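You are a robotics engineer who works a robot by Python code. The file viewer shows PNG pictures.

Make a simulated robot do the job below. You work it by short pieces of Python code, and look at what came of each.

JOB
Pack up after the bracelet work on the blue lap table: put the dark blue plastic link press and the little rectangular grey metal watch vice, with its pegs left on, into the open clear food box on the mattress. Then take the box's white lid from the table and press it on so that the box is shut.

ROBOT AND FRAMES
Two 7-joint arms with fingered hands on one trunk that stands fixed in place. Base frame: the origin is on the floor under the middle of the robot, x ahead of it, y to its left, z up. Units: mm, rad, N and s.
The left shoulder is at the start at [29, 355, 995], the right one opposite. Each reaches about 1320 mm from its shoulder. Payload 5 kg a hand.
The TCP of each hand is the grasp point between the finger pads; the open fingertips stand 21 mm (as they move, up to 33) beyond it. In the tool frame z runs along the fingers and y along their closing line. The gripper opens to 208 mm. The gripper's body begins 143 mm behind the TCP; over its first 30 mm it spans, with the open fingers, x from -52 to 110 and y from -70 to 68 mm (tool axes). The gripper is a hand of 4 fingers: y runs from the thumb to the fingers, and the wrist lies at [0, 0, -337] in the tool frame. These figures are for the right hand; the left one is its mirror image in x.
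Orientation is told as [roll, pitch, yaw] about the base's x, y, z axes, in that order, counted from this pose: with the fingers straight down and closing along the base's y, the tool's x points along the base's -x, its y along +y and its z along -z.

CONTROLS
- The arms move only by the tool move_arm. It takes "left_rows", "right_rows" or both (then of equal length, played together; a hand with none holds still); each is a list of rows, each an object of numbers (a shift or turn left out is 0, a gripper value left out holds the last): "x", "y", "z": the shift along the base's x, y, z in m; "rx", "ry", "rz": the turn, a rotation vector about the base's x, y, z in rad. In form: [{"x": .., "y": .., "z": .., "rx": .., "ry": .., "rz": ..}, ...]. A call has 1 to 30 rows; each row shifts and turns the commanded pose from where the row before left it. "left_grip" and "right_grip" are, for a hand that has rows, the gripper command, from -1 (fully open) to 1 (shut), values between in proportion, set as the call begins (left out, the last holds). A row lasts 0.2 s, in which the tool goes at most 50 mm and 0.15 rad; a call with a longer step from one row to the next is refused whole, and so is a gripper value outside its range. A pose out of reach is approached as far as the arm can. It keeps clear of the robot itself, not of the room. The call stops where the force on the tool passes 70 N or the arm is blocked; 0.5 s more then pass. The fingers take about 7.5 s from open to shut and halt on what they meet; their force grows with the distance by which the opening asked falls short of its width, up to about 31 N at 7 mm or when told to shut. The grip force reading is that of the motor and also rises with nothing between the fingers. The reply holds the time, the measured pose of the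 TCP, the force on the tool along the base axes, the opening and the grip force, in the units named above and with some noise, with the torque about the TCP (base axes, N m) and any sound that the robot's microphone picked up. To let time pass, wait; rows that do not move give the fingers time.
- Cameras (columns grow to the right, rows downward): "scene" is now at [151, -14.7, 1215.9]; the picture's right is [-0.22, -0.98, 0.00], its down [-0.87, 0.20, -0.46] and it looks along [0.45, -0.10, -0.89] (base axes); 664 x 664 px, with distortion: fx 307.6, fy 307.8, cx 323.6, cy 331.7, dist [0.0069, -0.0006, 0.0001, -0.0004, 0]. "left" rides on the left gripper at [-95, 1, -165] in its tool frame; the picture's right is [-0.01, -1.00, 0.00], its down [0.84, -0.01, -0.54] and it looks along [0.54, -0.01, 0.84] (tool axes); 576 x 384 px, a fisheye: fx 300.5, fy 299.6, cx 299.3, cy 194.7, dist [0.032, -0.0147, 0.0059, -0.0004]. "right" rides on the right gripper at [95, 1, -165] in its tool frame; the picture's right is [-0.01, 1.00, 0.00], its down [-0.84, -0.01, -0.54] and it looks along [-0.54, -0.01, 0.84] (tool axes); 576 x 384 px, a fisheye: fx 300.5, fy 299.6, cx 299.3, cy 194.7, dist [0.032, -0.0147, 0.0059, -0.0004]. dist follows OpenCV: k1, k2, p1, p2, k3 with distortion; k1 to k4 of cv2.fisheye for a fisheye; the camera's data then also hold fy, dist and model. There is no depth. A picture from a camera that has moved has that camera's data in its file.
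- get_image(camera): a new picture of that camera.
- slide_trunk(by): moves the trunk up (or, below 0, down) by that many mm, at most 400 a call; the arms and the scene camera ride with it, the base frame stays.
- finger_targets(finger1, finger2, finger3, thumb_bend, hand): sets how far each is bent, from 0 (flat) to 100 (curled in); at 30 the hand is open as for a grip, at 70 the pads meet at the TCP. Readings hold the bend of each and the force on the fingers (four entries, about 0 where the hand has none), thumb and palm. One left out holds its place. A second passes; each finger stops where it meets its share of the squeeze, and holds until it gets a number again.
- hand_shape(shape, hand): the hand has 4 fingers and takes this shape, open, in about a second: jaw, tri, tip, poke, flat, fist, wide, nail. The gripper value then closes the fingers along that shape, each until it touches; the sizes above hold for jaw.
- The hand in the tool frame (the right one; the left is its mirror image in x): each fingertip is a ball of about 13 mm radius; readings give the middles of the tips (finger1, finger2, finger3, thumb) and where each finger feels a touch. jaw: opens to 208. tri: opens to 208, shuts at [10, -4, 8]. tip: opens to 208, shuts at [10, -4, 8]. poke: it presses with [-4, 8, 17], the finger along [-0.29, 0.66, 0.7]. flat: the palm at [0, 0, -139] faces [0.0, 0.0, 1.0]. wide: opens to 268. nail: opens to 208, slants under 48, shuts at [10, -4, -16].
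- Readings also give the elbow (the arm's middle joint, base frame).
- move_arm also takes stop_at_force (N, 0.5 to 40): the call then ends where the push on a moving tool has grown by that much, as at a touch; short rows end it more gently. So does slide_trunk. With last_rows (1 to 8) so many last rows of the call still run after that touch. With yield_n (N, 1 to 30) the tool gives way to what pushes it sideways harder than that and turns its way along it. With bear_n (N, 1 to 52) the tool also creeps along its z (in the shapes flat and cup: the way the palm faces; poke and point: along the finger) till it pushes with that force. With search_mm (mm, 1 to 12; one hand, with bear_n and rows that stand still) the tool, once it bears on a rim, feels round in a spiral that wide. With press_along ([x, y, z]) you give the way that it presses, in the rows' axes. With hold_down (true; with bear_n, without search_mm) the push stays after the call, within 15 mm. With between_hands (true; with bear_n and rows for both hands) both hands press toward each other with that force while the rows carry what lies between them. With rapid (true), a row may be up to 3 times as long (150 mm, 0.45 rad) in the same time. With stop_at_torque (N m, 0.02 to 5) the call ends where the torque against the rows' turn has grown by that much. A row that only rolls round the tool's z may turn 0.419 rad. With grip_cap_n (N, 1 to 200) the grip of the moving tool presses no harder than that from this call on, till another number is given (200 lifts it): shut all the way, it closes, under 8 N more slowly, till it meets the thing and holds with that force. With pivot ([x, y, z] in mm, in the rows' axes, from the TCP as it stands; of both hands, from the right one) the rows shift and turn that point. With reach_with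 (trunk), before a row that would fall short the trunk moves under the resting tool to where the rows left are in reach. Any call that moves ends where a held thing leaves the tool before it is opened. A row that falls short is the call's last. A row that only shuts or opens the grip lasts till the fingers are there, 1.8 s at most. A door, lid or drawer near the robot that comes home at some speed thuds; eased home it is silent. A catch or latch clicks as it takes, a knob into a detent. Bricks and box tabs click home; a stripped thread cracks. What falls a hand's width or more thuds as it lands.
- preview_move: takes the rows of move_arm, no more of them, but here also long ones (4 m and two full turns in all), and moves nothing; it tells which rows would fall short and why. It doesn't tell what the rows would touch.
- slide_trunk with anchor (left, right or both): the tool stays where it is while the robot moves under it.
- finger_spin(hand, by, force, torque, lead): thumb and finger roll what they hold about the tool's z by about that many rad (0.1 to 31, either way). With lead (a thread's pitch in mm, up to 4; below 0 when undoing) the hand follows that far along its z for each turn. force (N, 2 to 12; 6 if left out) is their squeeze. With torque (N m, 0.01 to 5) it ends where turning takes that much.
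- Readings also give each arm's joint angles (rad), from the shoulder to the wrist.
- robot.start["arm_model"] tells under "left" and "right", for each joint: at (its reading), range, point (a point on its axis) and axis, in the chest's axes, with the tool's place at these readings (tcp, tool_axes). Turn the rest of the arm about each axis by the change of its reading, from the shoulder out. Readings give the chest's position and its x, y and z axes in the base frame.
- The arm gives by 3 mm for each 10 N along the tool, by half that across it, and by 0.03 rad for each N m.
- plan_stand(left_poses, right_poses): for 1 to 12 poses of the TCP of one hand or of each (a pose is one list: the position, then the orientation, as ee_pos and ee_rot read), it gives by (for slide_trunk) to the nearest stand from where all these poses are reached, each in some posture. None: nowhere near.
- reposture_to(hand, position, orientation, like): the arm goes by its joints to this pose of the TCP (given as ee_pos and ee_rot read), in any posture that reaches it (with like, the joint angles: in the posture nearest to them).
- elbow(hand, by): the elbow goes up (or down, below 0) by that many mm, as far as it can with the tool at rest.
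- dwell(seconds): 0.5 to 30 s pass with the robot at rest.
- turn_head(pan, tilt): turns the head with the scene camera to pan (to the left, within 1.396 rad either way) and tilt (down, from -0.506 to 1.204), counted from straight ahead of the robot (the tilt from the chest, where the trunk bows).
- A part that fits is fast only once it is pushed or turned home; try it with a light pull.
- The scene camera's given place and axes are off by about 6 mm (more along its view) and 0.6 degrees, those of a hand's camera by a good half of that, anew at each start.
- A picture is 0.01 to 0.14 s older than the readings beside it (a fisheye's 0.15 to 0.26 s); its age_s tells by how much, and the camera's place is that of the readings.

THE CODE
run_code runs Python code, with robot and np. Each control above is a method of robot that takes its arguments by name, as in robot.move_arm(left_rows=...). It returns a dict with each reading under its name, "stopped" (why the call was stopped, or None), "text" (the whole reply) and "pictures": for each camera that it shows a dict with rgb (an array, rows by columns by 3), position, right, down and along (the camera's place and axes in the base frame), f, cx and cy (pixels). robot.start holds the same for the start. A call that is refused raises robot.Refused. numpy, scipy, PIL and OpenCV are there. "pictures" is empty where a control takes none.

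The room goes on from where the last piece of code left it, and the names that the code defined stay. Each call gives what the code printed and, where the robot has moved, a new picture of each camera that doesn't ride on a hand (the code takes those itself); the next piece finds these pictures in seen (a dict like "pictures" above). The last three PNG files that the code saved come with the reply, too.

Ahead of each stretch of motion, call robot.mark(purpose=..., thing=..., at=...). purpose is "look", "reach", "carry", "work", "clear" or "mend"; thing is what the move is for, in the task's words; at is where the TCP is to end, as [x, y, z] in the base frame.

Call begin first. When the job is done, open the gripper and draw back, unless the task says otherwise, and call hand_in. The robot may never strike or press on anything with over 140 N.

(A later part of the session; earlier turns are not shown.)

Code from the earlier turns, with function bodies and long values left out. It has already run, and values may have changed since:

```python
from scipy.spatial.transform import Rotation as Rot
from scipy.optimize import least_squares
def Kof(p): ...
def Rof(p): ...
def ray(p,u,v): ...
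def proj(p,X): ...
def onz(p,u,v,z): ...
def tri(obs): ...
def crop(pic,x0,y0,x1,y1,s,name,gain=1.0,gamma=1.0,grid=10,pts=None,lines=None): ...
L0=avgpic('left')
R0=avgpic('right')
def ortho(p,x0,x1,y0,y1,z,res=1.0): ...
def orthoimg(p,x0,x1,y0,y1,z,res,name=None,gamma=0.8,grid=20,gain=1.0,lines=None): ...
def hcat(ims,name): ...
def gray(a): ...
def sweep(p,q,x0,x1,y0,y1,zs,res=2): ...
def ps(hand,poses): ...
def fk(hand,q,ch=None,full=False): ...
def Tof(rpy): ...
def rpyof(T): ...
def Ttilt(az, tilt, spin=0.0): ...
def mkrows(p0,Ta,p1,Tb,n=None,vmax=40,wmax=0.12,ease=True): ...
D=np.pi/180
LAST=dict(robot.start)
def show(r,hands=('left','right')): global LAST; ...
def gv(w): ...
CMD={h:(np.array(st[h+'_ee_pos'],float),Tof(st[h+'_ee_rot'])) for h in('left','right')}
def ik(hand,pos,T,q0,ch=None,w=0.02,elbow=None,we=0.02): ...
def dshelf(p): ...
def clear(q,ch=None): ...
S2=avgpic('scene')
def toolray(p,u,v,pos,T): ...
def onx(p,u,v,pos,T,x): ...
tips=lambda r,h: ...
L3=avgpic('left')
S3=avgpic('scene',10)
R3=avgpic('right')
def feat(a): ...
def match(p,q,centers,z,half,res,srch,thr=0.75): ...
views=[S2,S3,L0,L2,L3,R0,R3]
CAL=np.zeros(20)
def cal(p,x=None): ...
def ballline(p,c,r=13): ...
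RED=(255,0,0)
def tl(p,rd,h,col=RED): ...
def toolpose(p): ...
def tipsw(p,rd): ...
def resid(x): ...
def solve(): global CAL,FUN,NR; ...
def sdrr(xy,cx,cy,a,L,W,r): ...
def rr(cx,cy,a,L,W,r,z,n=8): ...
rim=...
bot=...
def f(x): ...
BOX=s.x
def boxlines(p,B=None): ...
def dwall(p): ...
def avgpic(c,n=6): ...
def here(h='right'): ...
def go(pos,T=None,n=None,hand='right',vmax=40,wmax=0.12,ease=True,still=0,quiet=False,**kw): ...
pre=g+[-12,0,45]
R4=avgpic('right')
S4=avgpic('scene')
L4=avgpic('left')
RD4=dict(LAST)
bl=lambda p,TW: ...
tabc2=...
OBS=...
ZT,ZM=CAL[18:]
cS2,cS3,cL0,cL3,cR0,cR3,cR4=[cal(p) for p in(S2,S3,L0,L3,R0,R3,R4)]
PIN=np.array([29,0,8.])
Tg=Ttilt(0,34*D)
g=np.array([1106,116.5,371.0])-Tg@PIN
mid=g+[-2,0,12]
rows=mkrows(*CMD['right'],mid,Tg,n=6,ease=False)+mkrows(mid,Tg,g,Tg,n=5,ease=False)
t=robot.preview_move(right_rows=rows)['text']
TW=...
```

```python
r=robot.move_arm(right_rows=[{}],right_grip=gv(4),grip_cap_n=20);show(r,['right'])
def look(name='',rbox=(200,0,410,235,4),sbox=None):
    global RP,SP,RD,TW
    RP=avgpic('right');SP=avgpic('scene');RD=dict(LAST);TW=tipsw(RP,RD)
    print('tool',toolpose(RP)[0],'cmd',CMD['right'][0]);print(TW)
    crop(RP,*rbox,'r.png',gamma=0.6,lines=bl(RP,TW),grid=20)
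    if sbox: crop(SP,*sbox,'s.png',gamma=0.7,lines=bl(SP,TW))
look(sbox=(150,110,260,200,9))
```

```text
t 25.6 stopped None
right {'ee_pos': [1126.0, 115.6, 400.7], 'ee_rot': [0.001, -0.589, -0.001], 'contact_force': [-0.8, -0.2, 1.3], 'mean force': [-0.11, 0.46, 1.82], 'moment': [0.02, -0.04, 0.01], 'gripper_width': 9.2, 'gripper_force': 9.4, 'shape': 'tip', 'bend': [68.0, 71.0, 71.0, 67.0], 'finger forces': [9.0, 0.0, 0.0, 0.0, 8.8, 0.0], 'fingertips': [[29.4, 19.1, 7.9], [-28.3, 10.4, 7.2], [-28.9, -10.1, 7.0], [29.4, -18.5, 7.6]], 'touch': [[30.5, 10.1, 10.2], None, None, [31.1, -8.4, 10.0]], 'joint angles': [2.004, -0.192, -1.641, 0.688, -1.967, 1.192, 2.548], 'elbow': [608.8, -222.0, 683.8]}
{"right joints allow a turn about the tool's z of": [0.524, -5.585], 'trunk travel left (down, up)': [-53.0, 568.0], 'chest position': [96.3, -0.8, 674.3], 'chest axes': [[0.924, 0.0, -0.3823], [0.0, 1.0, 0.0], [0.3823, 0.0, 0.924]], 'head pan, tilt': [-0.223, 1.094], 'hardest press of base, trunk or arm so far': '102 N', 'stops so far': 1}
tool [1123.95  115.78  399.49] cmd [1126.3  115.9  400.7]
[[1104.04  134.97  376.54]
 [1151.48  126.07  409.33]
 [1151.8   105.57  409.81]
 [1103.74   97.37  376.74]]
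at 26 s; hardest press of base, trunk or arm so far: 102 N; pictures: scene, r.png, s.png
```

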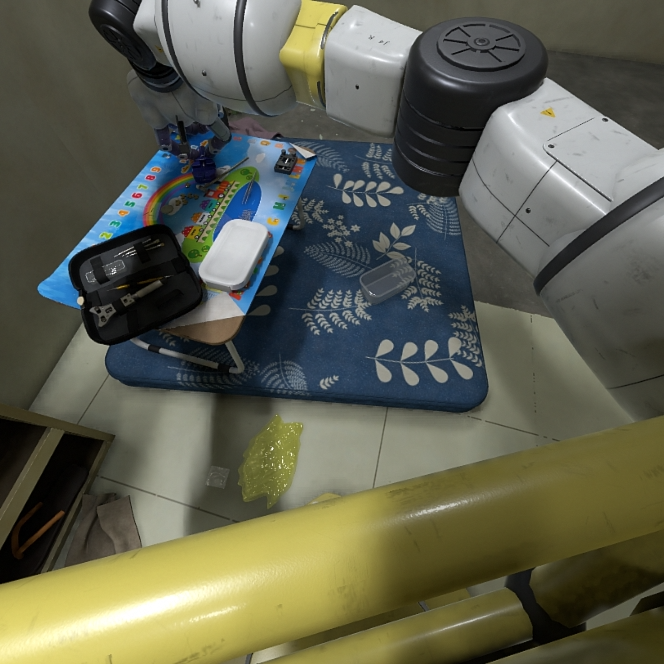

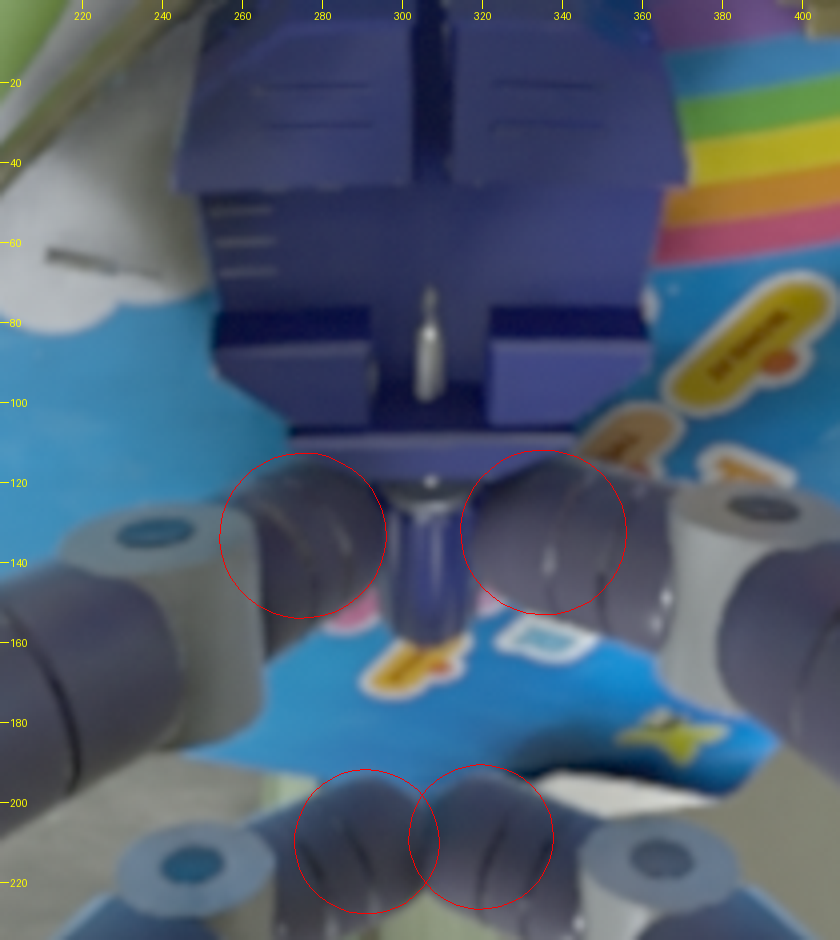

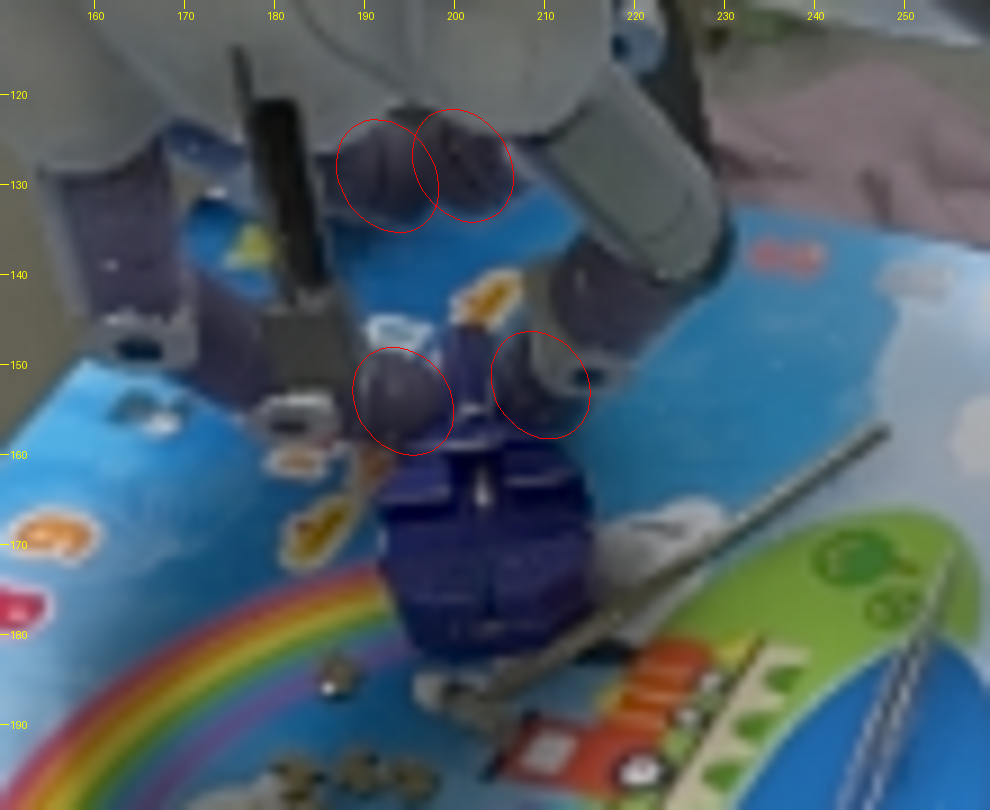

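```python
Rgrip=RP
robot.mark(purpose='carry',thing='dark blue plastic link press',at=[790,-285,170])
p=CMD['right'][0]
rows=[{},{}]+[dict(z=k/1000) for k in(3,5,7,8,8,6)]
r=robot.move_arm(right_rows=rows,right_grip=1,grip_cap_n=32);show(r,['right'])
CMD['right']=(p+[0,0,37],Tg) if r['stopped'] is None else here()
look(sbox=(150,90,260,200,8))
```

```text
t 27.6 stopped None
right {'ee_pos': [1127.1, 115.8, 438.1], 'ee_rot': [0.001, -0.593, -0.004], 'contact_force': [0.3, -0.5, 0.2], 'moment': [0.01, -0.03, 0.02], 'gripper_width': 8.6, 'gripper_force': 13.8, 'shape': 'tip', 'bend': [68.0, 71.0, 71.0, 67.0], 'finger forces': [11.7, 0.1, 0.0, 0.1, 11.7, 0.1], 'fingertips': [[29.4, 19.1, 7.9], [-28.3, 10.4, 7.2], [-28.9, -10.1, 7.0], [29.4, -18.5, 7.6]], 'touch': [[31.3, 9.5, 10.6], None, None, [31.0, -8.9, 9.5]], 'joint angles': [2.04, -0.201, -1.616, 0.667, -1.946, 1.222, 2.519], 'elbow': [608.8, -216.8, 704.8]}
{"right joints allow a turn about the tool's z of": [0.524, -5.411], 'trunk travel left (down, up)': [-53.0, 568.0], 'chest position': [96.3, -0.8, 674.3], 'chest axes': [[0.924, 0.0, -0.3823], [0.0, 1.0, 0.0], [0.3823, 0.0, 0.924]], 'head pan, tilt': [-0.223, 1.094], 'hardest press of base, trunk or arm so far': '102 N', 'stops so far': 1}
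tool [1125.57  116.41  437.43] cmd [1126.3  115.9  437.7]
[[1105.67  135.59  414.46]
 [1153.1   126.7   447.28]
 [1153.42  106.2   447.77]
 [1105.37   97.99  414.7 ]]
at 28 s; hardest press of base, trunk or arm so far: 102 N; pictures: scene, r.png, s.png
```

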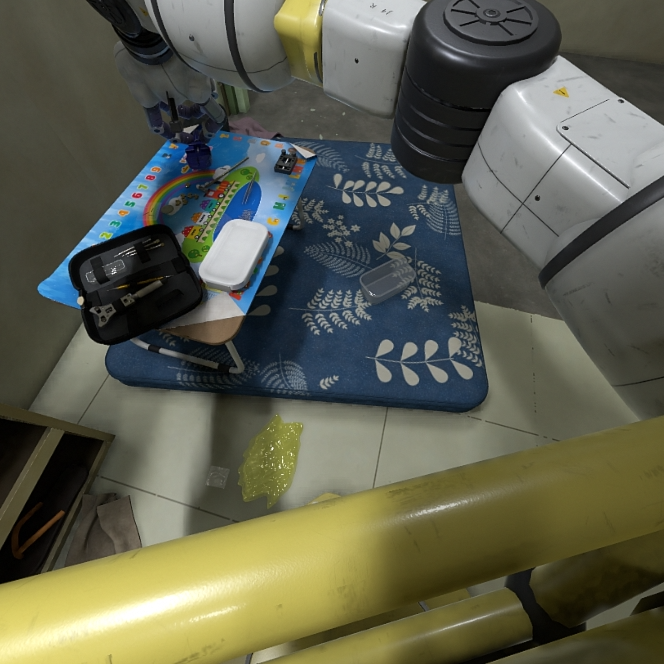

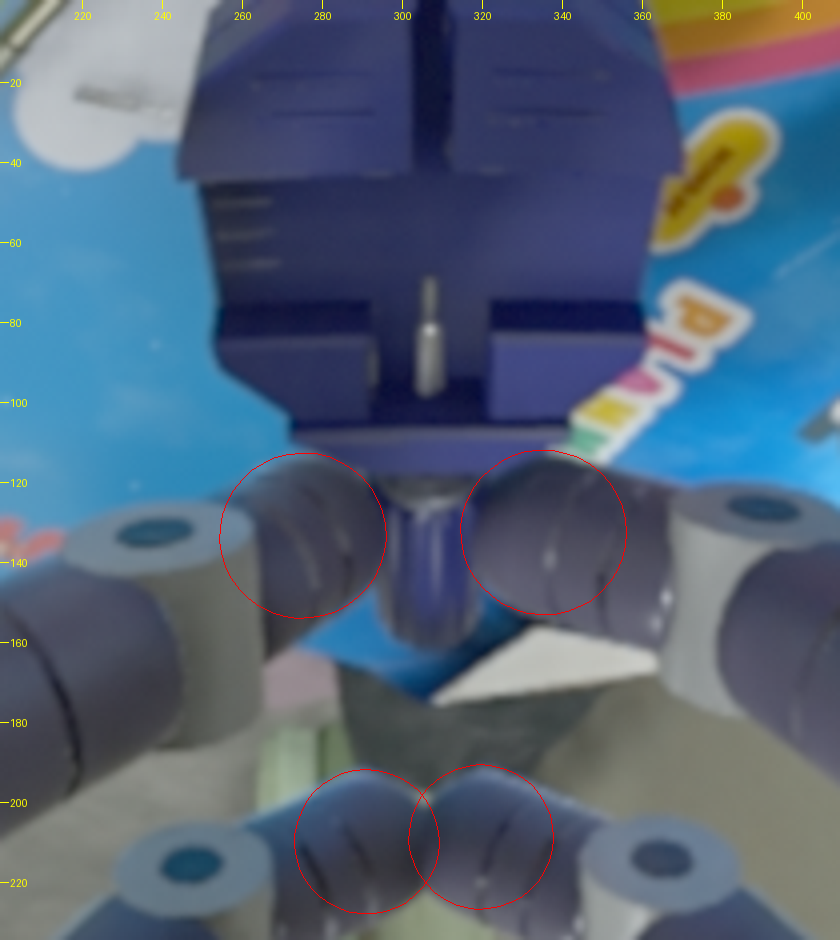

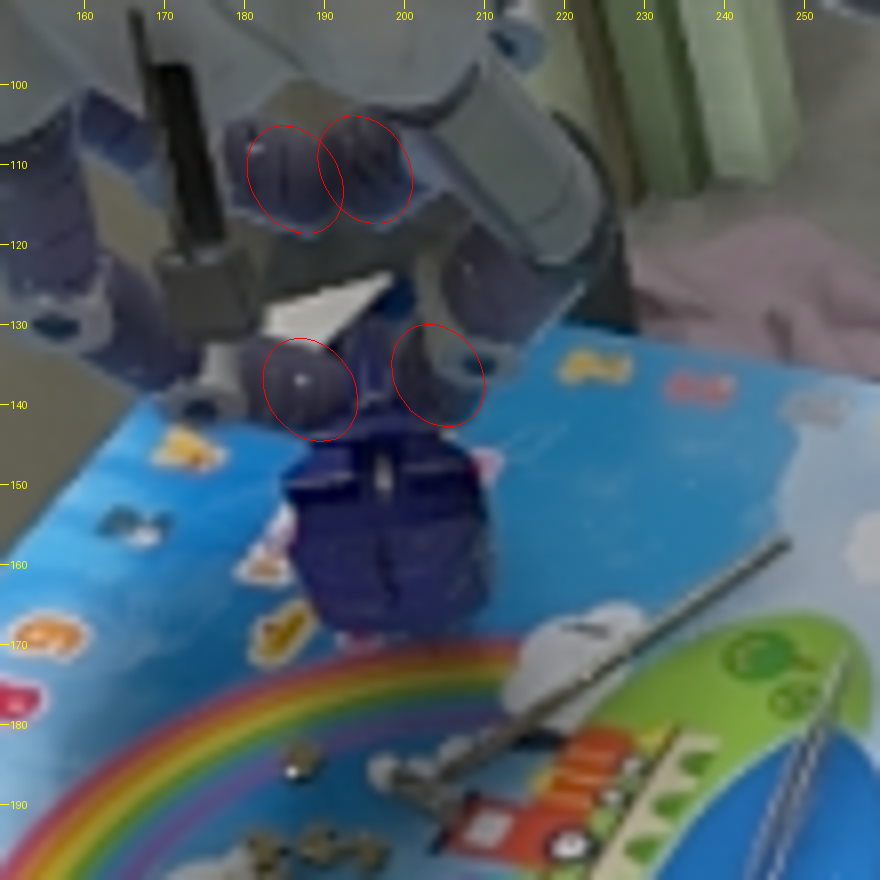

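```python
pos_,T_=toolpose(RP);cR=cal(RP)
print('f1 dip',onx(cR,390,126.3,pos_,T_,42),'th dip',onx(cR,238,133,pos_,T_,42),'f2',onx(cR,364.7,214,pos_,T_,-16),'f3',onx(cR,247.3,215.7,pos_,T_,-16))
p4,T4=toolpose(R4);print('pip f1 @41',onx(cR4,488,171.5,p4,T4,42),'dip',onx(cR4,413,128.5,p4,T4,42),'th dip',onx(cR4,214,134.5,p4,T4,42),'th pip',onx(cR4,130,187,p4,T4,42),'base',onx(cR4,533,331,p4,T4,42))
rim=[(c,uv) for c,(_,uv) in zip((cS3,cR0,cL0),rim)];bot=[(c,uv) for c,(_,uv) in zip((cS3,cR0,cL0),bot)]
s=least_squares(f,BOX,loss='soft_l1');BOX=s.x;print('box',BOX,BOX[2]/D)
# press in tool frame
poly=[(1013,10),(1018,19),(1031,27.3),(1066,27.3),(1077,19),(1084,7)]
pp=[[x,116.5+sg*y,z] for x,y in poly for sg in(-1,1) for z in(359,379.5)]+[[1134,116.5+8*np.cos(t),371.5+8*np.sin(t)] for t in np.arange(0,6.2,0.78)]
piv=np.array([1105.5,116.5,374.5]);pp=(np.array(pp+[[1058,116.5,368]])-piv)@Rot.from_euler('y',-2*D).as_matrix().T+piv
PRESS=(pp-[1125.3,116.3,400.2])@Tg
def seg(a,b,ra,rb,n=8): return [list(np.array(a)*(1-t)+np.array(b)*t)+[ra*(1-t)+rb*t] for t in np.linspace(0,1,n)]
def fingers(y):  # y: half distance of tip centres
    F=[]
    for x,sg in((29,1),(-29,1),(-29,-1)):
        dip=(x,sg*(y+26-(y-19)*0.17),-19);pip=(x,sg*(68+(y-19)*0.47),-67)
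        F+=seg((x,sg*y,8),dip,12.5,15)+seg(dip,pip,15,17)+[[x,sg*(y-2.6),19,5]]
    dip=(29,-y-5,-29);pip=(29,-(62+(y-19)*0.5),-65)
    F+=seg((29,-y,8),dip,12.5,16)+seg(dip,pip,16,17)
    return np.array(F)
def boxcloud(B):
    cx,cy,a,L,W,r,z,Lb,Wb=B;C=[]
    for t in np.linspace(0,1,12): C.append(rr(cx,cy,a,Lb-1+(L-4-Lb+1)*t,Wb-1+(W-4-Wb+1)*t,15+(r-2-15)*t,ZM+2+(z-ZM-2)*t))
    C.append(rr(cx,cy,a,L+5,W+5,r+2,z)); return np.vstack(C)
from scipy.spatial import cKDTree
KD=cKDTree(boxcloud(BOX))
def fclear(pos,T,y):
    F=fingers(y);return float((KD.query(pos+F[:,:3]@T.T)[0]-F[:,3]).min())
def inclear(W_):
    cx,cy,a,L,W,r,z,Lb,Wb=BOX;o=[]
    for p in W_:
        t=np.clip((p[2]-ZM-2)/(z-ZM-2),0,1)
        o.append(-sdrr(p,cx,cy,a,Lb-1+(L-3-Lb)*t,Wb-1+(W-3-Wb)*t,15+(r-17)*t)[0])
    return min(o)
AZ=BOX[2]+np.pi;BU=np.array([np.cos(AZ),np.sin(AZ),0]);BV=np.array([-np.sin(AZ),np.cos(AZ),0]);BC=np.array([BOX[0],BOX[1],0])
def ppose(al,be,u,v,z):
    T=Rot.from_euler('z',AZ).as_matrix()@Rot.from_euler('y',-al*D).as_matrix()@Rot.from_euler('x',be*D).as_matrix()@Tg
    return BC+u*BU+v*BV+[0,0,z]-T@PIN,T
for be in(0,8,15):
    for al in(16,20,24,28):
        pos,T=ppose(al,be,0,0,0);Wp=pos+PRESS@T.T;z=ZM+2-Wp[:-1,2].min()
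        u=-62-((Wp[:-1]-BC)@BU)[Wp[:-1,2].argmin()]
        u=-65-((Wp[:-1]-BC)@BU).min()
        best=max((min(fclear(*ppose(al,be,u,v,z),22),inclear(ppose(al,be,u,v,z)[0]+PRESS@T.T)+1),v) for v in np.arange(-8,6))
        v=best[1];pos,T=ppose(al,be,u,v,z);Wp=pos+PRESS@T.T
        print(be,al,'u',round(u),'v',v,'z',round(z),'fclr',round(fclear(pos,T,22),1),'pclr',round(inclear(Wp),1),'com drop',round(Wp[-1,2]-ZM-2-9),'nose v',((Wp[:4]-BC)@BV).round())
```

```text
f1 dip [ 42.   46.9 -14.1] th dip [ 42.  -35.2 -23.1] f2 [-16.   37.5 -16.7] f3 [-16.  -37.1 -16.9]
pip f1 @41 [ 42.   79.1 -66.4] dip [ 42.   59.8 -16.5] th dip [ 42.  -48.  -23.7] th pip [ 42.  -70.7 -76.2] base [  42.    50.2 -142.7]
box [ 799.12 -321.39   -1.24  157.64   85.88   25.13  146.5   138.28   67.9 ] -71.12108125801501
0 16 u 24 v -8 z 136 fclr -7.5 pclr -0.9 com drop 13 nose v [-18. -18.   2.   2.]
0 20 u 22 v -8 z 142 fclr -4.1 pclr -0.7 com drop 16 nose v [-18. -18.   2.   2.]
0 24 u 19 v -7 z 148 fclr -1.0 pclr 0.4 com drop 19 nose v [-17. -17.   3.   3.]
0 28 u 16 v -5 z 153 fclr 2.1 pclr 2.6 com drop 21 nose v [-15. -15.   5.   5.]
8 16 u 24 v -2 z 138 fclr -4.1 pclr 6.7 com drop 15 nose v [ -9. -12.  11.   8.]
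8 20 u 22 v -1 z 143 fclr -1.1 pclr 5.9 com drop 17 nose v [ -8. -11.  12.   9.]
8 24 u 20 v 0 z 149 fclr 2.1 pclr 5.0 com drop 20 nose v [ -7. -10.  13.  10.]
8 28 u 17 v 0 z 154 fclr 5.2 pclr 5.1 com drop 22 nose v [ -7. -10.  13.  10.]
15 16 u 25 v 5 z 139 fclr -4.1 pclr -1.5 com drop 16 nose v [ 1. -4. 20. 15.]
15 20 u 23 v 5 z 144 fclr -1.5 pclr -1.4 com drop 19 nose v [ 1. -4. 20. 15.]
15 24 u 20 v 4 z 149 fclr 0.9 pclr -0.3 com drop 21 nose v [ 0. -5. 19. 14.]
15 28 u 18 v 1 z 154 fclr 2.9 pclr 2.8 com drop 23 nose v [-3. -8. 16. 11.]
at 28 s; hardest press of base, trunk or arm so far: 102 N; pictures: none, as the robot has not moved
```

```python
from scipy.spatial.transform import Slerp
def bez(ctrl,Ta,Tb,n,r0=0.0,r1=1.0,e=0.6):
    ctrl=np.array(ctrl,float);tt=np.linspace(0,1,400);k=len(ctrl)-1
    from math import comb
    C=sum(np.outer(comb(k,i)*tt**i*(1-tt)**(k-i),ctrl[i]) for i in range(k+1))
    sl=np.r_[0,np.cumsum(np.linalg.norm(np.diff(C,axis=0),axis=1))];sl/=sl[-1]
    t=np.linspace(0,1,n+1);s=(1-e)*t+e*(3*t**2-2*t**3)
    Pp=np.array([np.interp(s,sl,C[:,i]) for i in range(3)]).T
    w=np.clip((t-r0)/(r1-r0),0,1);w=0.5*w+0.5*(3*w**2-2*w**3)
    Ts=Slerp([0,1],Rot.from_matrix([Ta,Tb]))(w).as_matrix()
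    return Pp,Ts
def torows(Pp,Ts):
    rows=[]
    for i in range(len(Pp)-1):
        d=(Pp[i+1]-Pp[i])/1000;rv=Rot.from_matrix(Ts[i+1]@Ts[i].T).as_rotvec()
        rows.append(dict(x=d[0],y=d[1],z=d[2],rx=rv[0],ry=rv[1],rz=rv[2]))
    print('max step',max(np.linalg.norm(np.diff(Pp,axis=0),axis=1)).round(1),max(np.linalg.norm([r['rx'],r['ry'],r['rz']]) for r in rows).round(3))
    return rows
e1=onz(cS3,316,157,ZT);e2=onz(cS3,245,316,ZT);ed=(e1-e2)/np.linalg.norm(e1-e2);en=np.array([ed[1],-ed[0],0]);print(e1,e2,en)
def tabclear(W_,top=386):
    h=(W_-e2)@en; return float(np.min(np.hypot(np.maximum(h,0),np.maximum(W_[:,2]-top,0))))
gp,Tp=ppose(26,8,19,0,151.5);hov=gp+[0,0,75]
Pp,Ts=bez([CMD['right'][0],[1085,40,520],[800,-320,580],hov],Tg,Tp,30,0.05,0.95)
body=np.vstack([PRESS,fingers(19)[:,:3],[[115,0,-165]]])
cl=[round(tabclear(p+body@T.T)) for p,T in zip(Pp,Ts)];print(cl)
rows=torows(Pp,Ts);t=robot.preview_move(right_rows=rows)['text'];print(t)
if t.startswith('every') and min(cl[2:])>12:
    robot.mark(purpose='carry',thing='dark blue plastic link press',at=gp.round().tolist())
    r=robot.move_arm(right_rows=rows);show(r,['right'])
    CMD['right']=(hov,Tp) if r['stopped'] is None else here()
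    look(rbox=(0,0,576,384,2),sbox=(330,190,480,330,7))
```

```text
[1061.35 -168.11  358.88] [618.12  63.44 358.88] [-0.46 -0.89  0.  ]
[7, 14, 21, 28, 35, 41, 47, 51, 55, 58, 59, 62, 65, 71, 80, 81, 90, 104, 121, 136, 147, 159, 170, 181, 190, 196, 199, 202, 201, 201, 200]
max step 29.8 0.091
every row is in reach
right fingertips at the last pose, as now bent (base frame): [[775.0, -310.0, 228.0], [778.0, -278.0, 278.0], [797.0, -271.0, 275.0], [809.0, -296.0, 224.0]]
t 34.1 stopped None
right {'ee_pos': [793.1, -295.1, 256.3], 'ee_rot': [0.247, -1.035, 1.75], 'contact_force': [1.0, -0.4, 0.3], 'moment': [0.02, 0.03, 0.02], 'gripper_width': 8.6, 'gripper_force': 13.7, 'shape': 'tip', 'bend': [68.0, 71.0, 71.0, 68.0], 'finger forces': [18.3, 0.0, 0.1, 0.0, 18.2, 0.0], 'fingertips': [[29.4, 19.1, 7.9], [-29.0, 9.2, 7.3], [-28.9, -10.1, 7.0], [29.0, -16.6, 7.6]], 'touch': [[30.9, 9.7, 9.5], None, None, [31.6, -7.9, 9.4]], 'joint angles': [1.459, 0.738, -1.166, 1.121, -0.881, 1.634, -0.023], 'elbow': [473.5, -673.8, 487.4]}
{"right joints allow a turn about the tool's z of": [3.491, -3.142], 'trunk travel left (down, up)': [-53.0, 568.0], 'chest position': [96.2, -0.8, 674.6], 'chest axes': [[0.9242, 0.0, -0.3819], [0.0, 1.0, 0.0], [0.3819, 0.0, 0.9242]], 'head pan, tilt': [-0.223, 1.094], 'hardest press of base, trunk or arm so far': '102 N', 'stops so far': 1}
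tool [ 792.73 -294.73  254.65] cmd [ 793.5  -295.13  255.41]
[[ 774.8  -310.59  227.84]
 [ 778.83 -278.01  277.15]
 [ 796.64 -270.96  274.8 ]
 [ 807.6  -297.05  223.86]]
at 34 s; hardest press of base, trunk or arm so far: 102 N; pictures: scene, r.png, s.png
```

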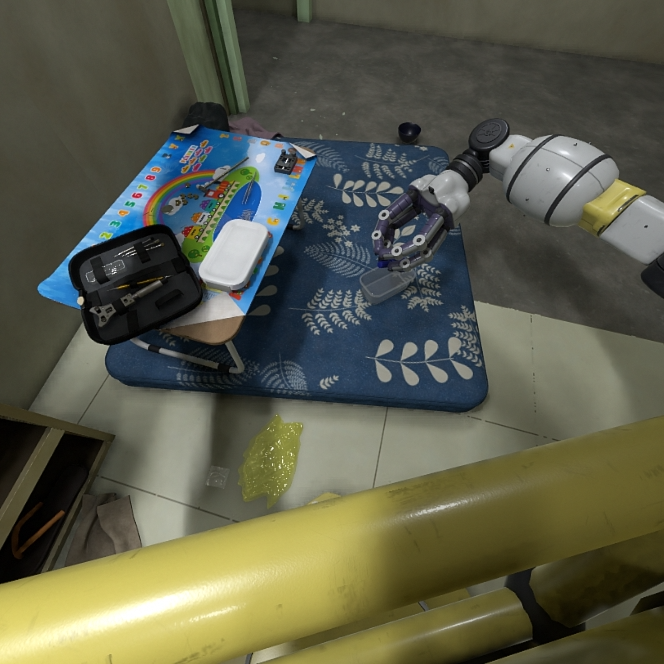

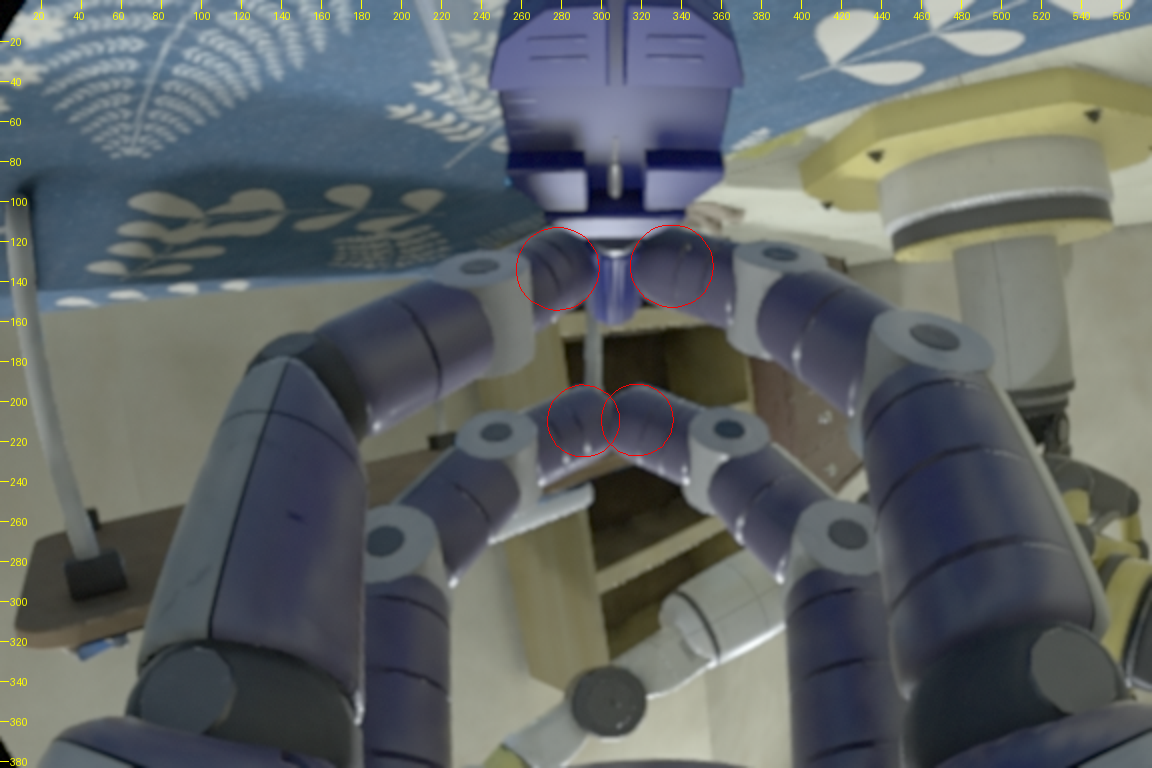

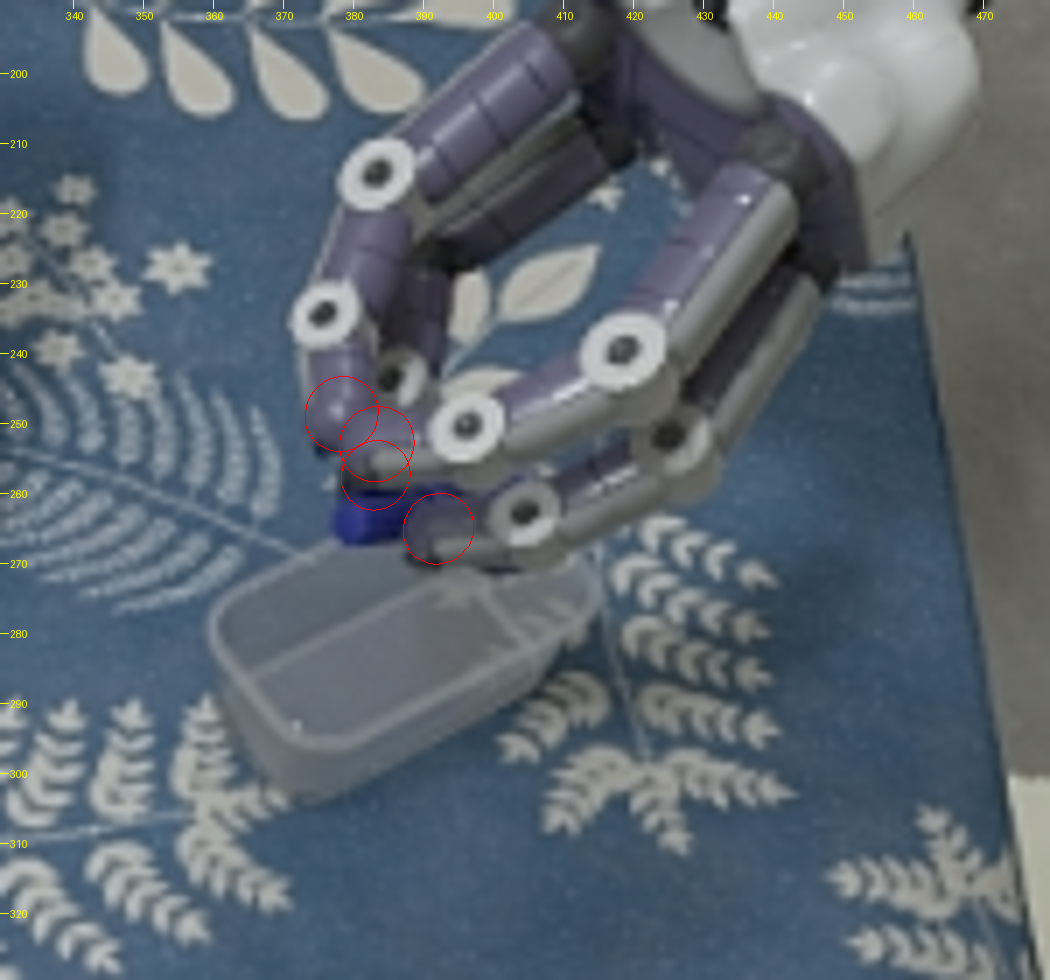

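```python
def godown(pos,T=None,n=12,f=2,**kw):
    p0,Ta=CMD['right'];T=Ta if T is None else T
    r=robot.move_arm(right_rows=mkrows(p0,Ta,pos,T,n=n,ease=False),stop_at_force=f,**kw);show(r,['right'])
    if r['stopped'] is None: CMD['right']=(np.array(pos,float),T)
    else:
        d=np.array(pos)-p0;k=(np.array(r['right_ee_pos'])-p0)@d/(d@d);CMD['right']=(p0+k*d,T)
    return r
r=godown(gp+[0,0,-3],n=16,f=2.5)
look(rbox=(100,0,500,235,3))
def showS(name='s.png',box=(345,225,445,320,10),extra=None):
    c=cal(SP);crop(SP,*box,name,gamma=0.6,lines=bl(SP,TW)+boxlines(c),pts=None if extra is None else proj(c,extra))
pos_,T_=toolpose(RP);showS(extra=pos_+PRESS@T_.T)
crop(RP,100,0,500,235,3,'r.png',gamma=0.6,lines=bl(RP,TW)+boxlines(cal(RP)),grid=20)
```

```text
t 37.9 stopped stopped in row 16 (right hand): the force on the tool changed by as much as was asked; the commanded pose now lies on the row's line, as far along as the tool got
right {'ee_pos': [792.4, -295.2, 183.7], 'ee_rot': [0.242, -1.031, 1.752], 'contact_force': [-0.5, 0.0, 2.2], 'moment': [-0.01, -0.06, 0.03], 'gripper_width': 7.9, 'gripper_force': 18.7, 'shape': 'tip', 'bend': [68.0, 71.0, 71.0, 68.0], 'finger forces': [15.5, 0.1, 0.0, 0.0, 17.5, 0.0], 'fingertips': [[29.4, 19.1, 7.9], [-29.0, 9.2, 7.3], [-28.9, -10.1, 7.0], [30.6, -16.8, 8.1]], 'touch': [[30.8, 9.8, 11.0], None, None, [31.5, -9.2, 9.8]], 'joint angles': [1.415, 0.691, -1.201, 1.023, -0.904, 1.613, -0.127], 'elbow': [476.9, -653.9, 462.8]}
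{"right joints allow a turn about the tool's z of": [3.316, -2.967], 'trunk travel left (down, up)': [-53.0, 568.0], 'chest position': [96.4, -0.8, 673.9], 'chest axes': [[0.9238, 0.0, -0.3828], [0.0, 1.0, 0.0], [0.3828, 0.0, 0.9238]], 'head pan, tilt': [-0.223, 1.094], 'hardest press of base, trunk or arm so far': '102 N', 'stops so far': 1, 'stopped in row 16 (right hand)': "the force on the tool changed by as much as was asked; the commanded pose now lies on the row's line, as far along as the tool got"}
tool [ 792.08 -296.29  182.35] cmd [ 793.5  -295.13  183.7 ]
[[ 774.25 -312.22  155.51]
 [ 778.1  -279.54  204.77]
 [ 795.91 -272.48  202.45]
 [ 807.19 -299.01  149.96]]
at 38 s; hardest press of base, trunk or arm so far: 102 N; pictures: scene, s.png, r.png
```

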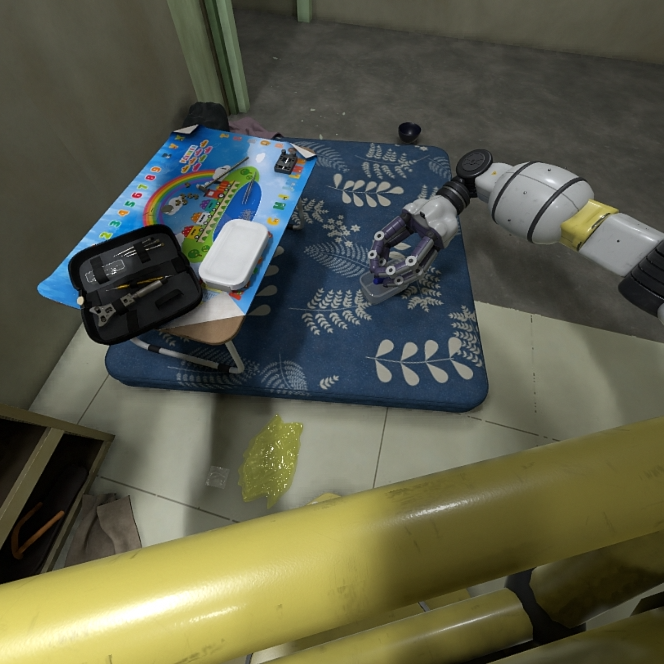

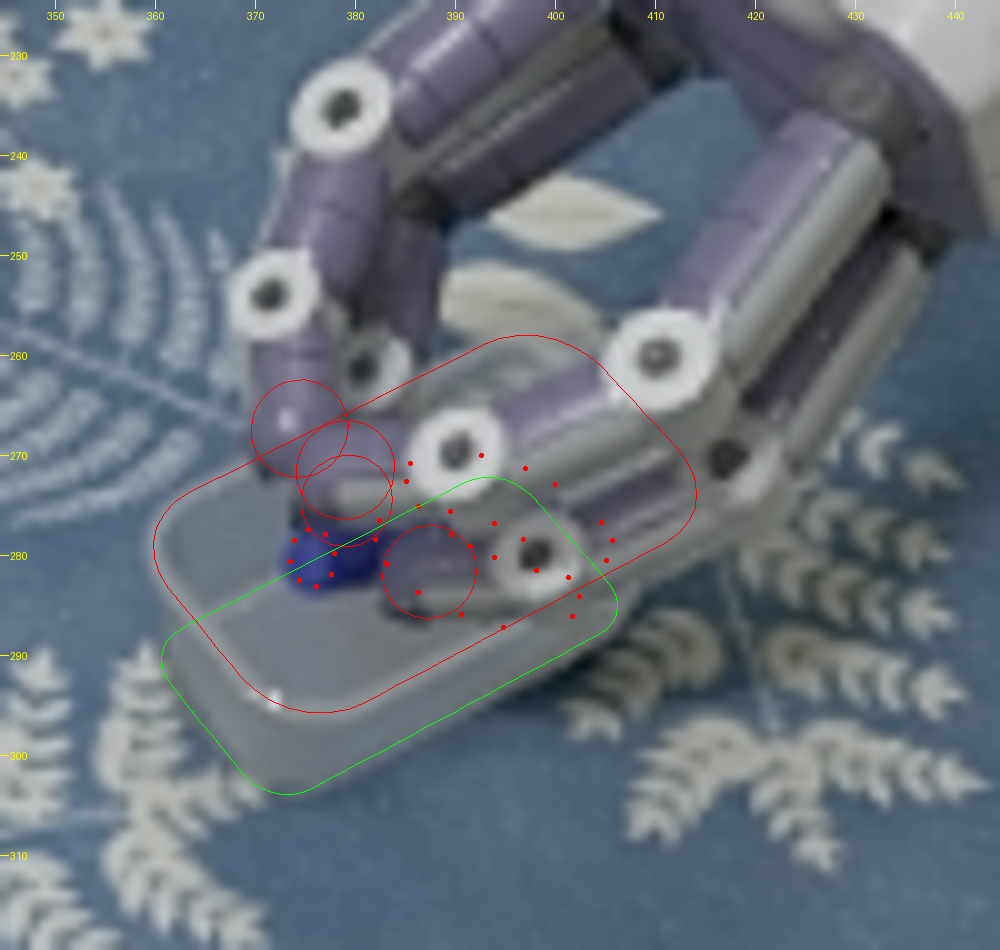

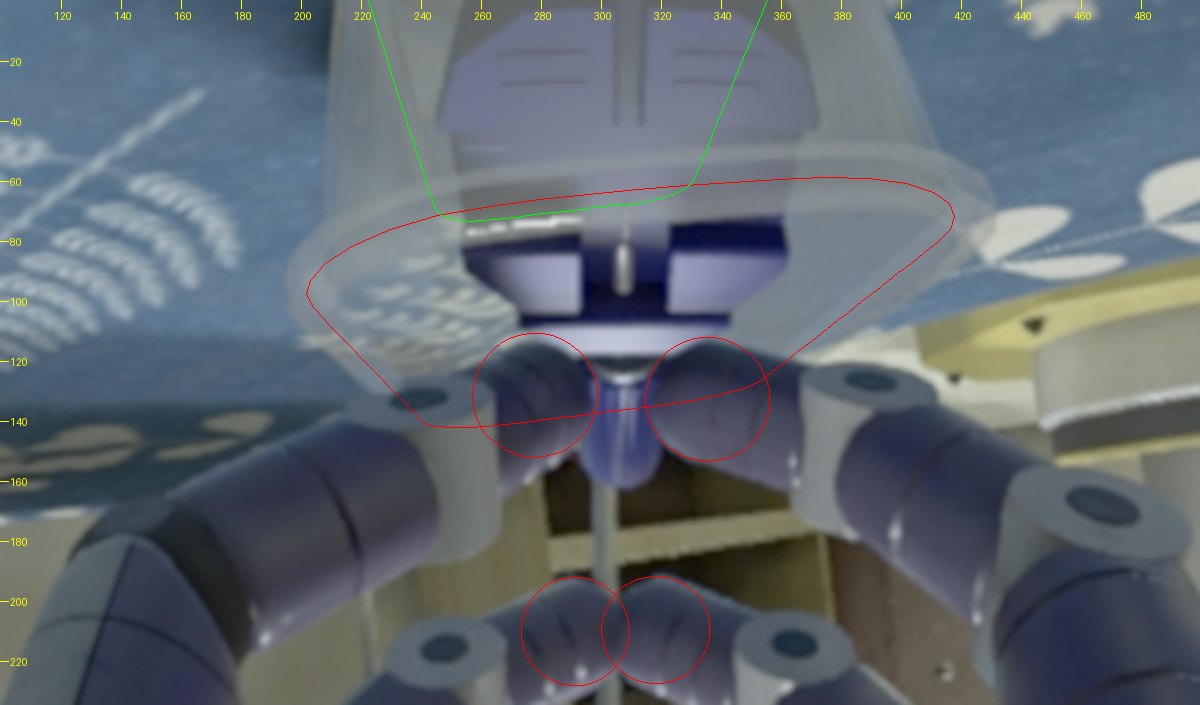

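```python
R6=RP;RD6=RD
robot.mark(purpose='clear',thing='dark blue plastic link press',at=(CMD['right'][0]+[0,0,60]).round().tolist())
r=robot.move_arm(right_rows=[{}],right_grip=gv(20));show(r,['right'])
look(rbox=(100,0,500,235,3));showS()
```

```text
t 39.2 stopped None
right {'ee_pos': [793.9, -294.7, 184.7], 'ee_rot': [0.243, -1.031, 1.75], 'contact_force': [-1.3, -0.6, 5.1], 'mean force': [-1.5, -0.49, 3.76], 'moment': [-0.07, -0.16, -0.03], 'gripper_width': 23.0, 'gripper_force': 14.4, 'shape': 'tip', 'bend': [67.0, 67.0, 67.0, 65.0], 'finger forces': [0.4, 0.0, 0.1, 0.0, 4.4, 0.0], 'fingertips': [[29.0, 21.7, 7.3], [-29.8, 21.7, 7.9], [-29.8, -22.3, 8.3], [29.1, -23.5, 7.2]], 'touch': [[39.7, 33.7, 7.2], None, None, [38.2, -41.4, -7.6]], 'joint angles': [1.415, 0.695, -1.201, 1.028, -0.904, 1.611, -0.122], 'elbow': [475.9, -653.9, 461.6]}
{"right joints allow a turn about the tool's z of": [3.316, -2.967], 'trunk travel left (down, up)': [-53.0, 568.0], 'chest position': [96.3, -0.8, 674.0], 'chest axes': [[0.9239, 0.0, -0.3826], [0.0, 1.0, -0.0001], [0.3826, 0.0001, 0.9239]], 'head pan, tilt': [-0.223, 1.094], 'hardest press of base, trunk or arm so far': '102 N', 'stops so far': 1}
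tool [ 792.74 -295.52  184.64] cmd [ 793.5  -295.13  183.7 ]
[[ 772.61 -312.67  158.84]
 [ 767.1  -282.52  209.03]
 [ 807.32 -265.63  203.3 ]
 [ 814.14 -295.76  153.12]]
at 39 s; hardest press of base, trunk or arm so far: 102 N; pictures: scene, r.png, s.png
```

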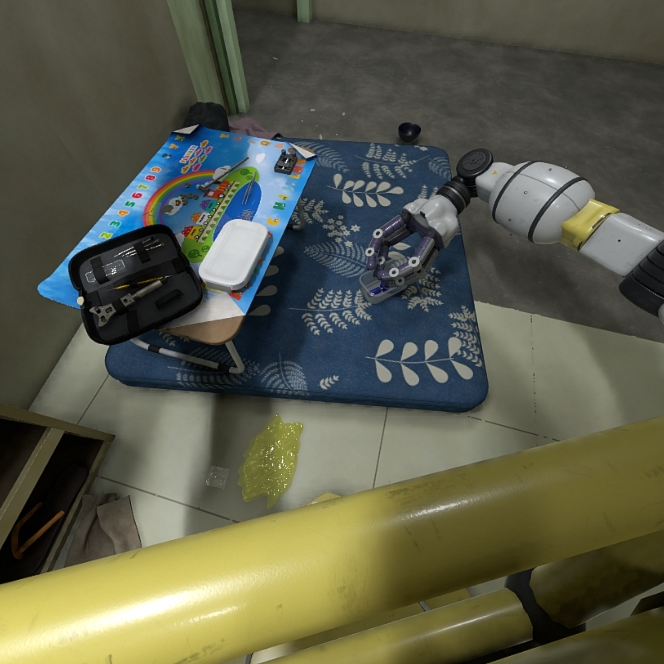

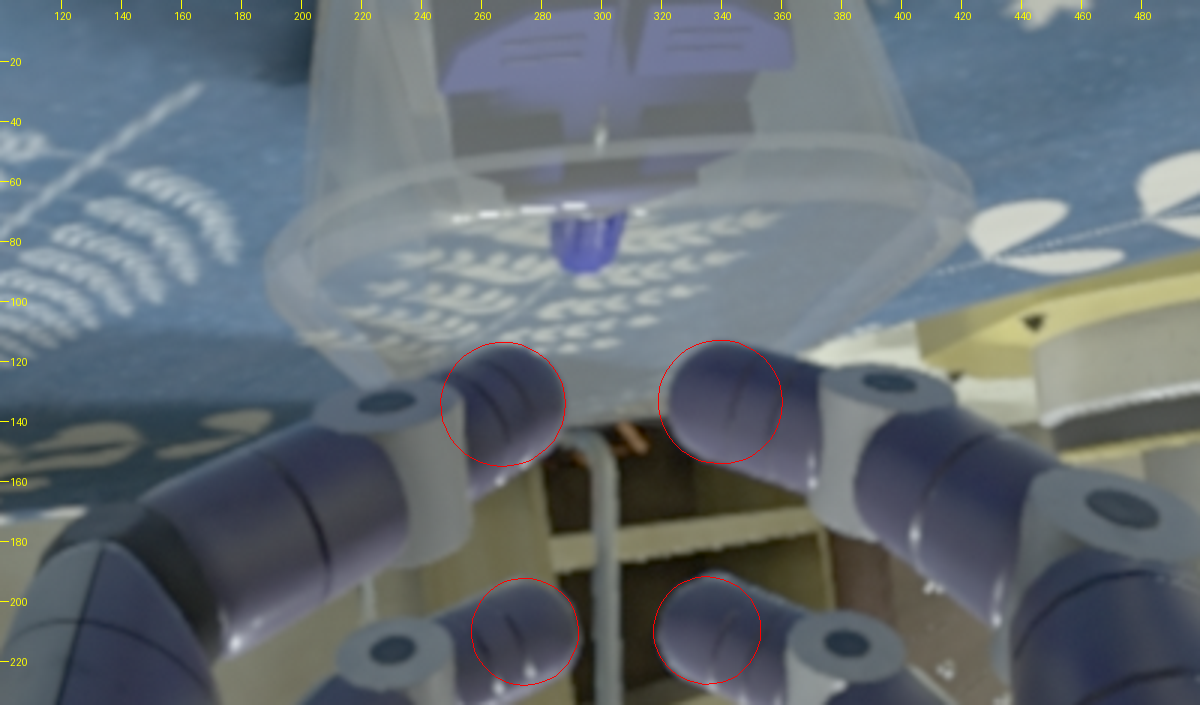

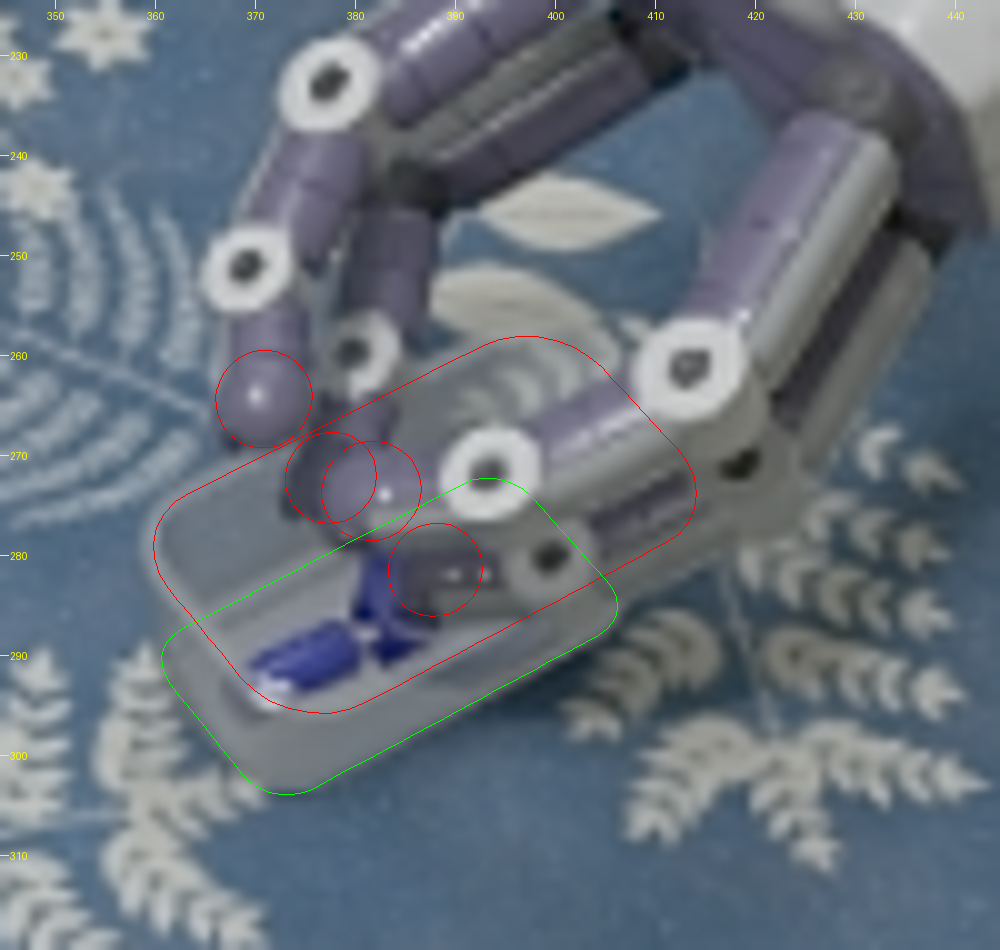

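```python
print('rim touches',[ (np.array(LAST['right_ee_pos'])+Tof(LAST['right_ee_rot'])@np.array(t)).round(1) for t in LAST['right_touch'] if t])
VY=-27.5*D;VD=np.array([np.cos(VY),np.sin(VY),0]);VC=np.array([1040.5,-84,0])
Tv=Ttilt(VY+np.pi,0);gv_=VC-3*VD+[0,0,375]-Tv@PIN;hov=gv_+[0,0,42]
p0=CMD['right'][0]
Pp,Ts=bez([p0,p0+[0,0,270],hov+[-50,-50,110],hov],Tp,Tv,26,0.1,0.9,e=0.55)
body=np.vstack([fingers(42)[:,:3],[[115,0,-165]]])
cl=[round(tabclear(p+body@T.T)) for p,T in zip(Pp,Ts)];print(cl)
rows=torows(Pp,Ts);t=robot.preview_move(right_rows=rows+[dict(z=-0.045)])['text'];print(t)
if t.startswith('every') and min(cl)>18:
    robot.mark(purpose='reach',thing='grey metal watch vice',at=gv_.round().tolist())
    r=robot.move_arm(right_rows=rows,right_grip=gv(58));show(r,['right'])
    CMD['right']=(hov,Tv) if r['stopped'] is None else here()
    look(rbox=(0,0,576,384,2));showS()
    hcat([orthoimg(cal(RP),985,1095,-140,-30,ZT+11.5,0.17,gamma=0.6,grid=10),orthoimg(cal(SP),985,1095,-140,-30,ZT+11.5,0.17,gamma=0.6,grid=10)],'o.png')
```

```text
rim touches [array([ 763.8, -321.9,  151.2]), array([ 838.3, -304.3,  150.6])]
[185, 185, 185, 184, 181, 177, 172, 165, 157, 146, 134, 123, 114, 106, 95, 86, 79, 73, 73, 74, 71, 65, 55, 46, 37, 28, 20]
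max step 25.1 0.077
every row is in reach
right fingertips at the last pose, as now bent (base frame): [[1027.0, -101.0, 373.0], [976.0, -74.0, 372.0], [995.0, -37.0, 372.0], [1048.0, -62.0, 373.0]]
t 44.9 stopped None
right {'ee_pos': [1011.0, -69.7, 424.9], 'ee_rot': [0.001, -0.001, 2.656], 'contact_force': [-0.5, 0.3, 0.1], 'moment': [-0.05, -0.04, 0.01], 'gripper_width': 59.2, 'gripper_force': 0.2, 'shape': 'tip', 'bend': [59.0, 59.0, 59.0, 58.0], 'finger forces': [0.1, 0.1, 0.1, 0.1, 0.1, 0.0], 'fingertips': [[28.7, 41.7, 7.7], [-28.7, 42.5, 7.8], [-29.3, -42.0, 7.9], [29.4, -42.3, 7.7]], 'joint angles': [2.033, 0.026, -1.466, 0.702, -1.606, 1.695, -0.41], 'elbow': [623.4, -330.5, 705.8]}
{"right joints allow a turn about the tool's z of": [3.316, -2.443], 'trunk travel left (down, up)': [-53.0, 568.0], 'chest position': [96.4, -0.8, 674.2], 'chest axes': [[0.924, 0.0, -0.3825], [0.0, 1.0, 0.0], [0.3825, 0.0, 0.924]], 'head pan, tilt': [-0.223, 1.094], 'hardest press of base, trunk or arm so far': '102 N', 'stops so far': 1}
tool [1010.27  -69.72  424.79] cmd [1012.12  -69.22  425.  ]
[[1016.12 -119.99  416.98]
 [ 965.    -93.86  417.12]
 [1003.98  -18.88  417.  ]
 [1056.01  -46.06  416.96]]
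at 45 s; hardest press of base, trunk or arm so far: 102 N; pictures: scene, r.png, s.png, o.png
```

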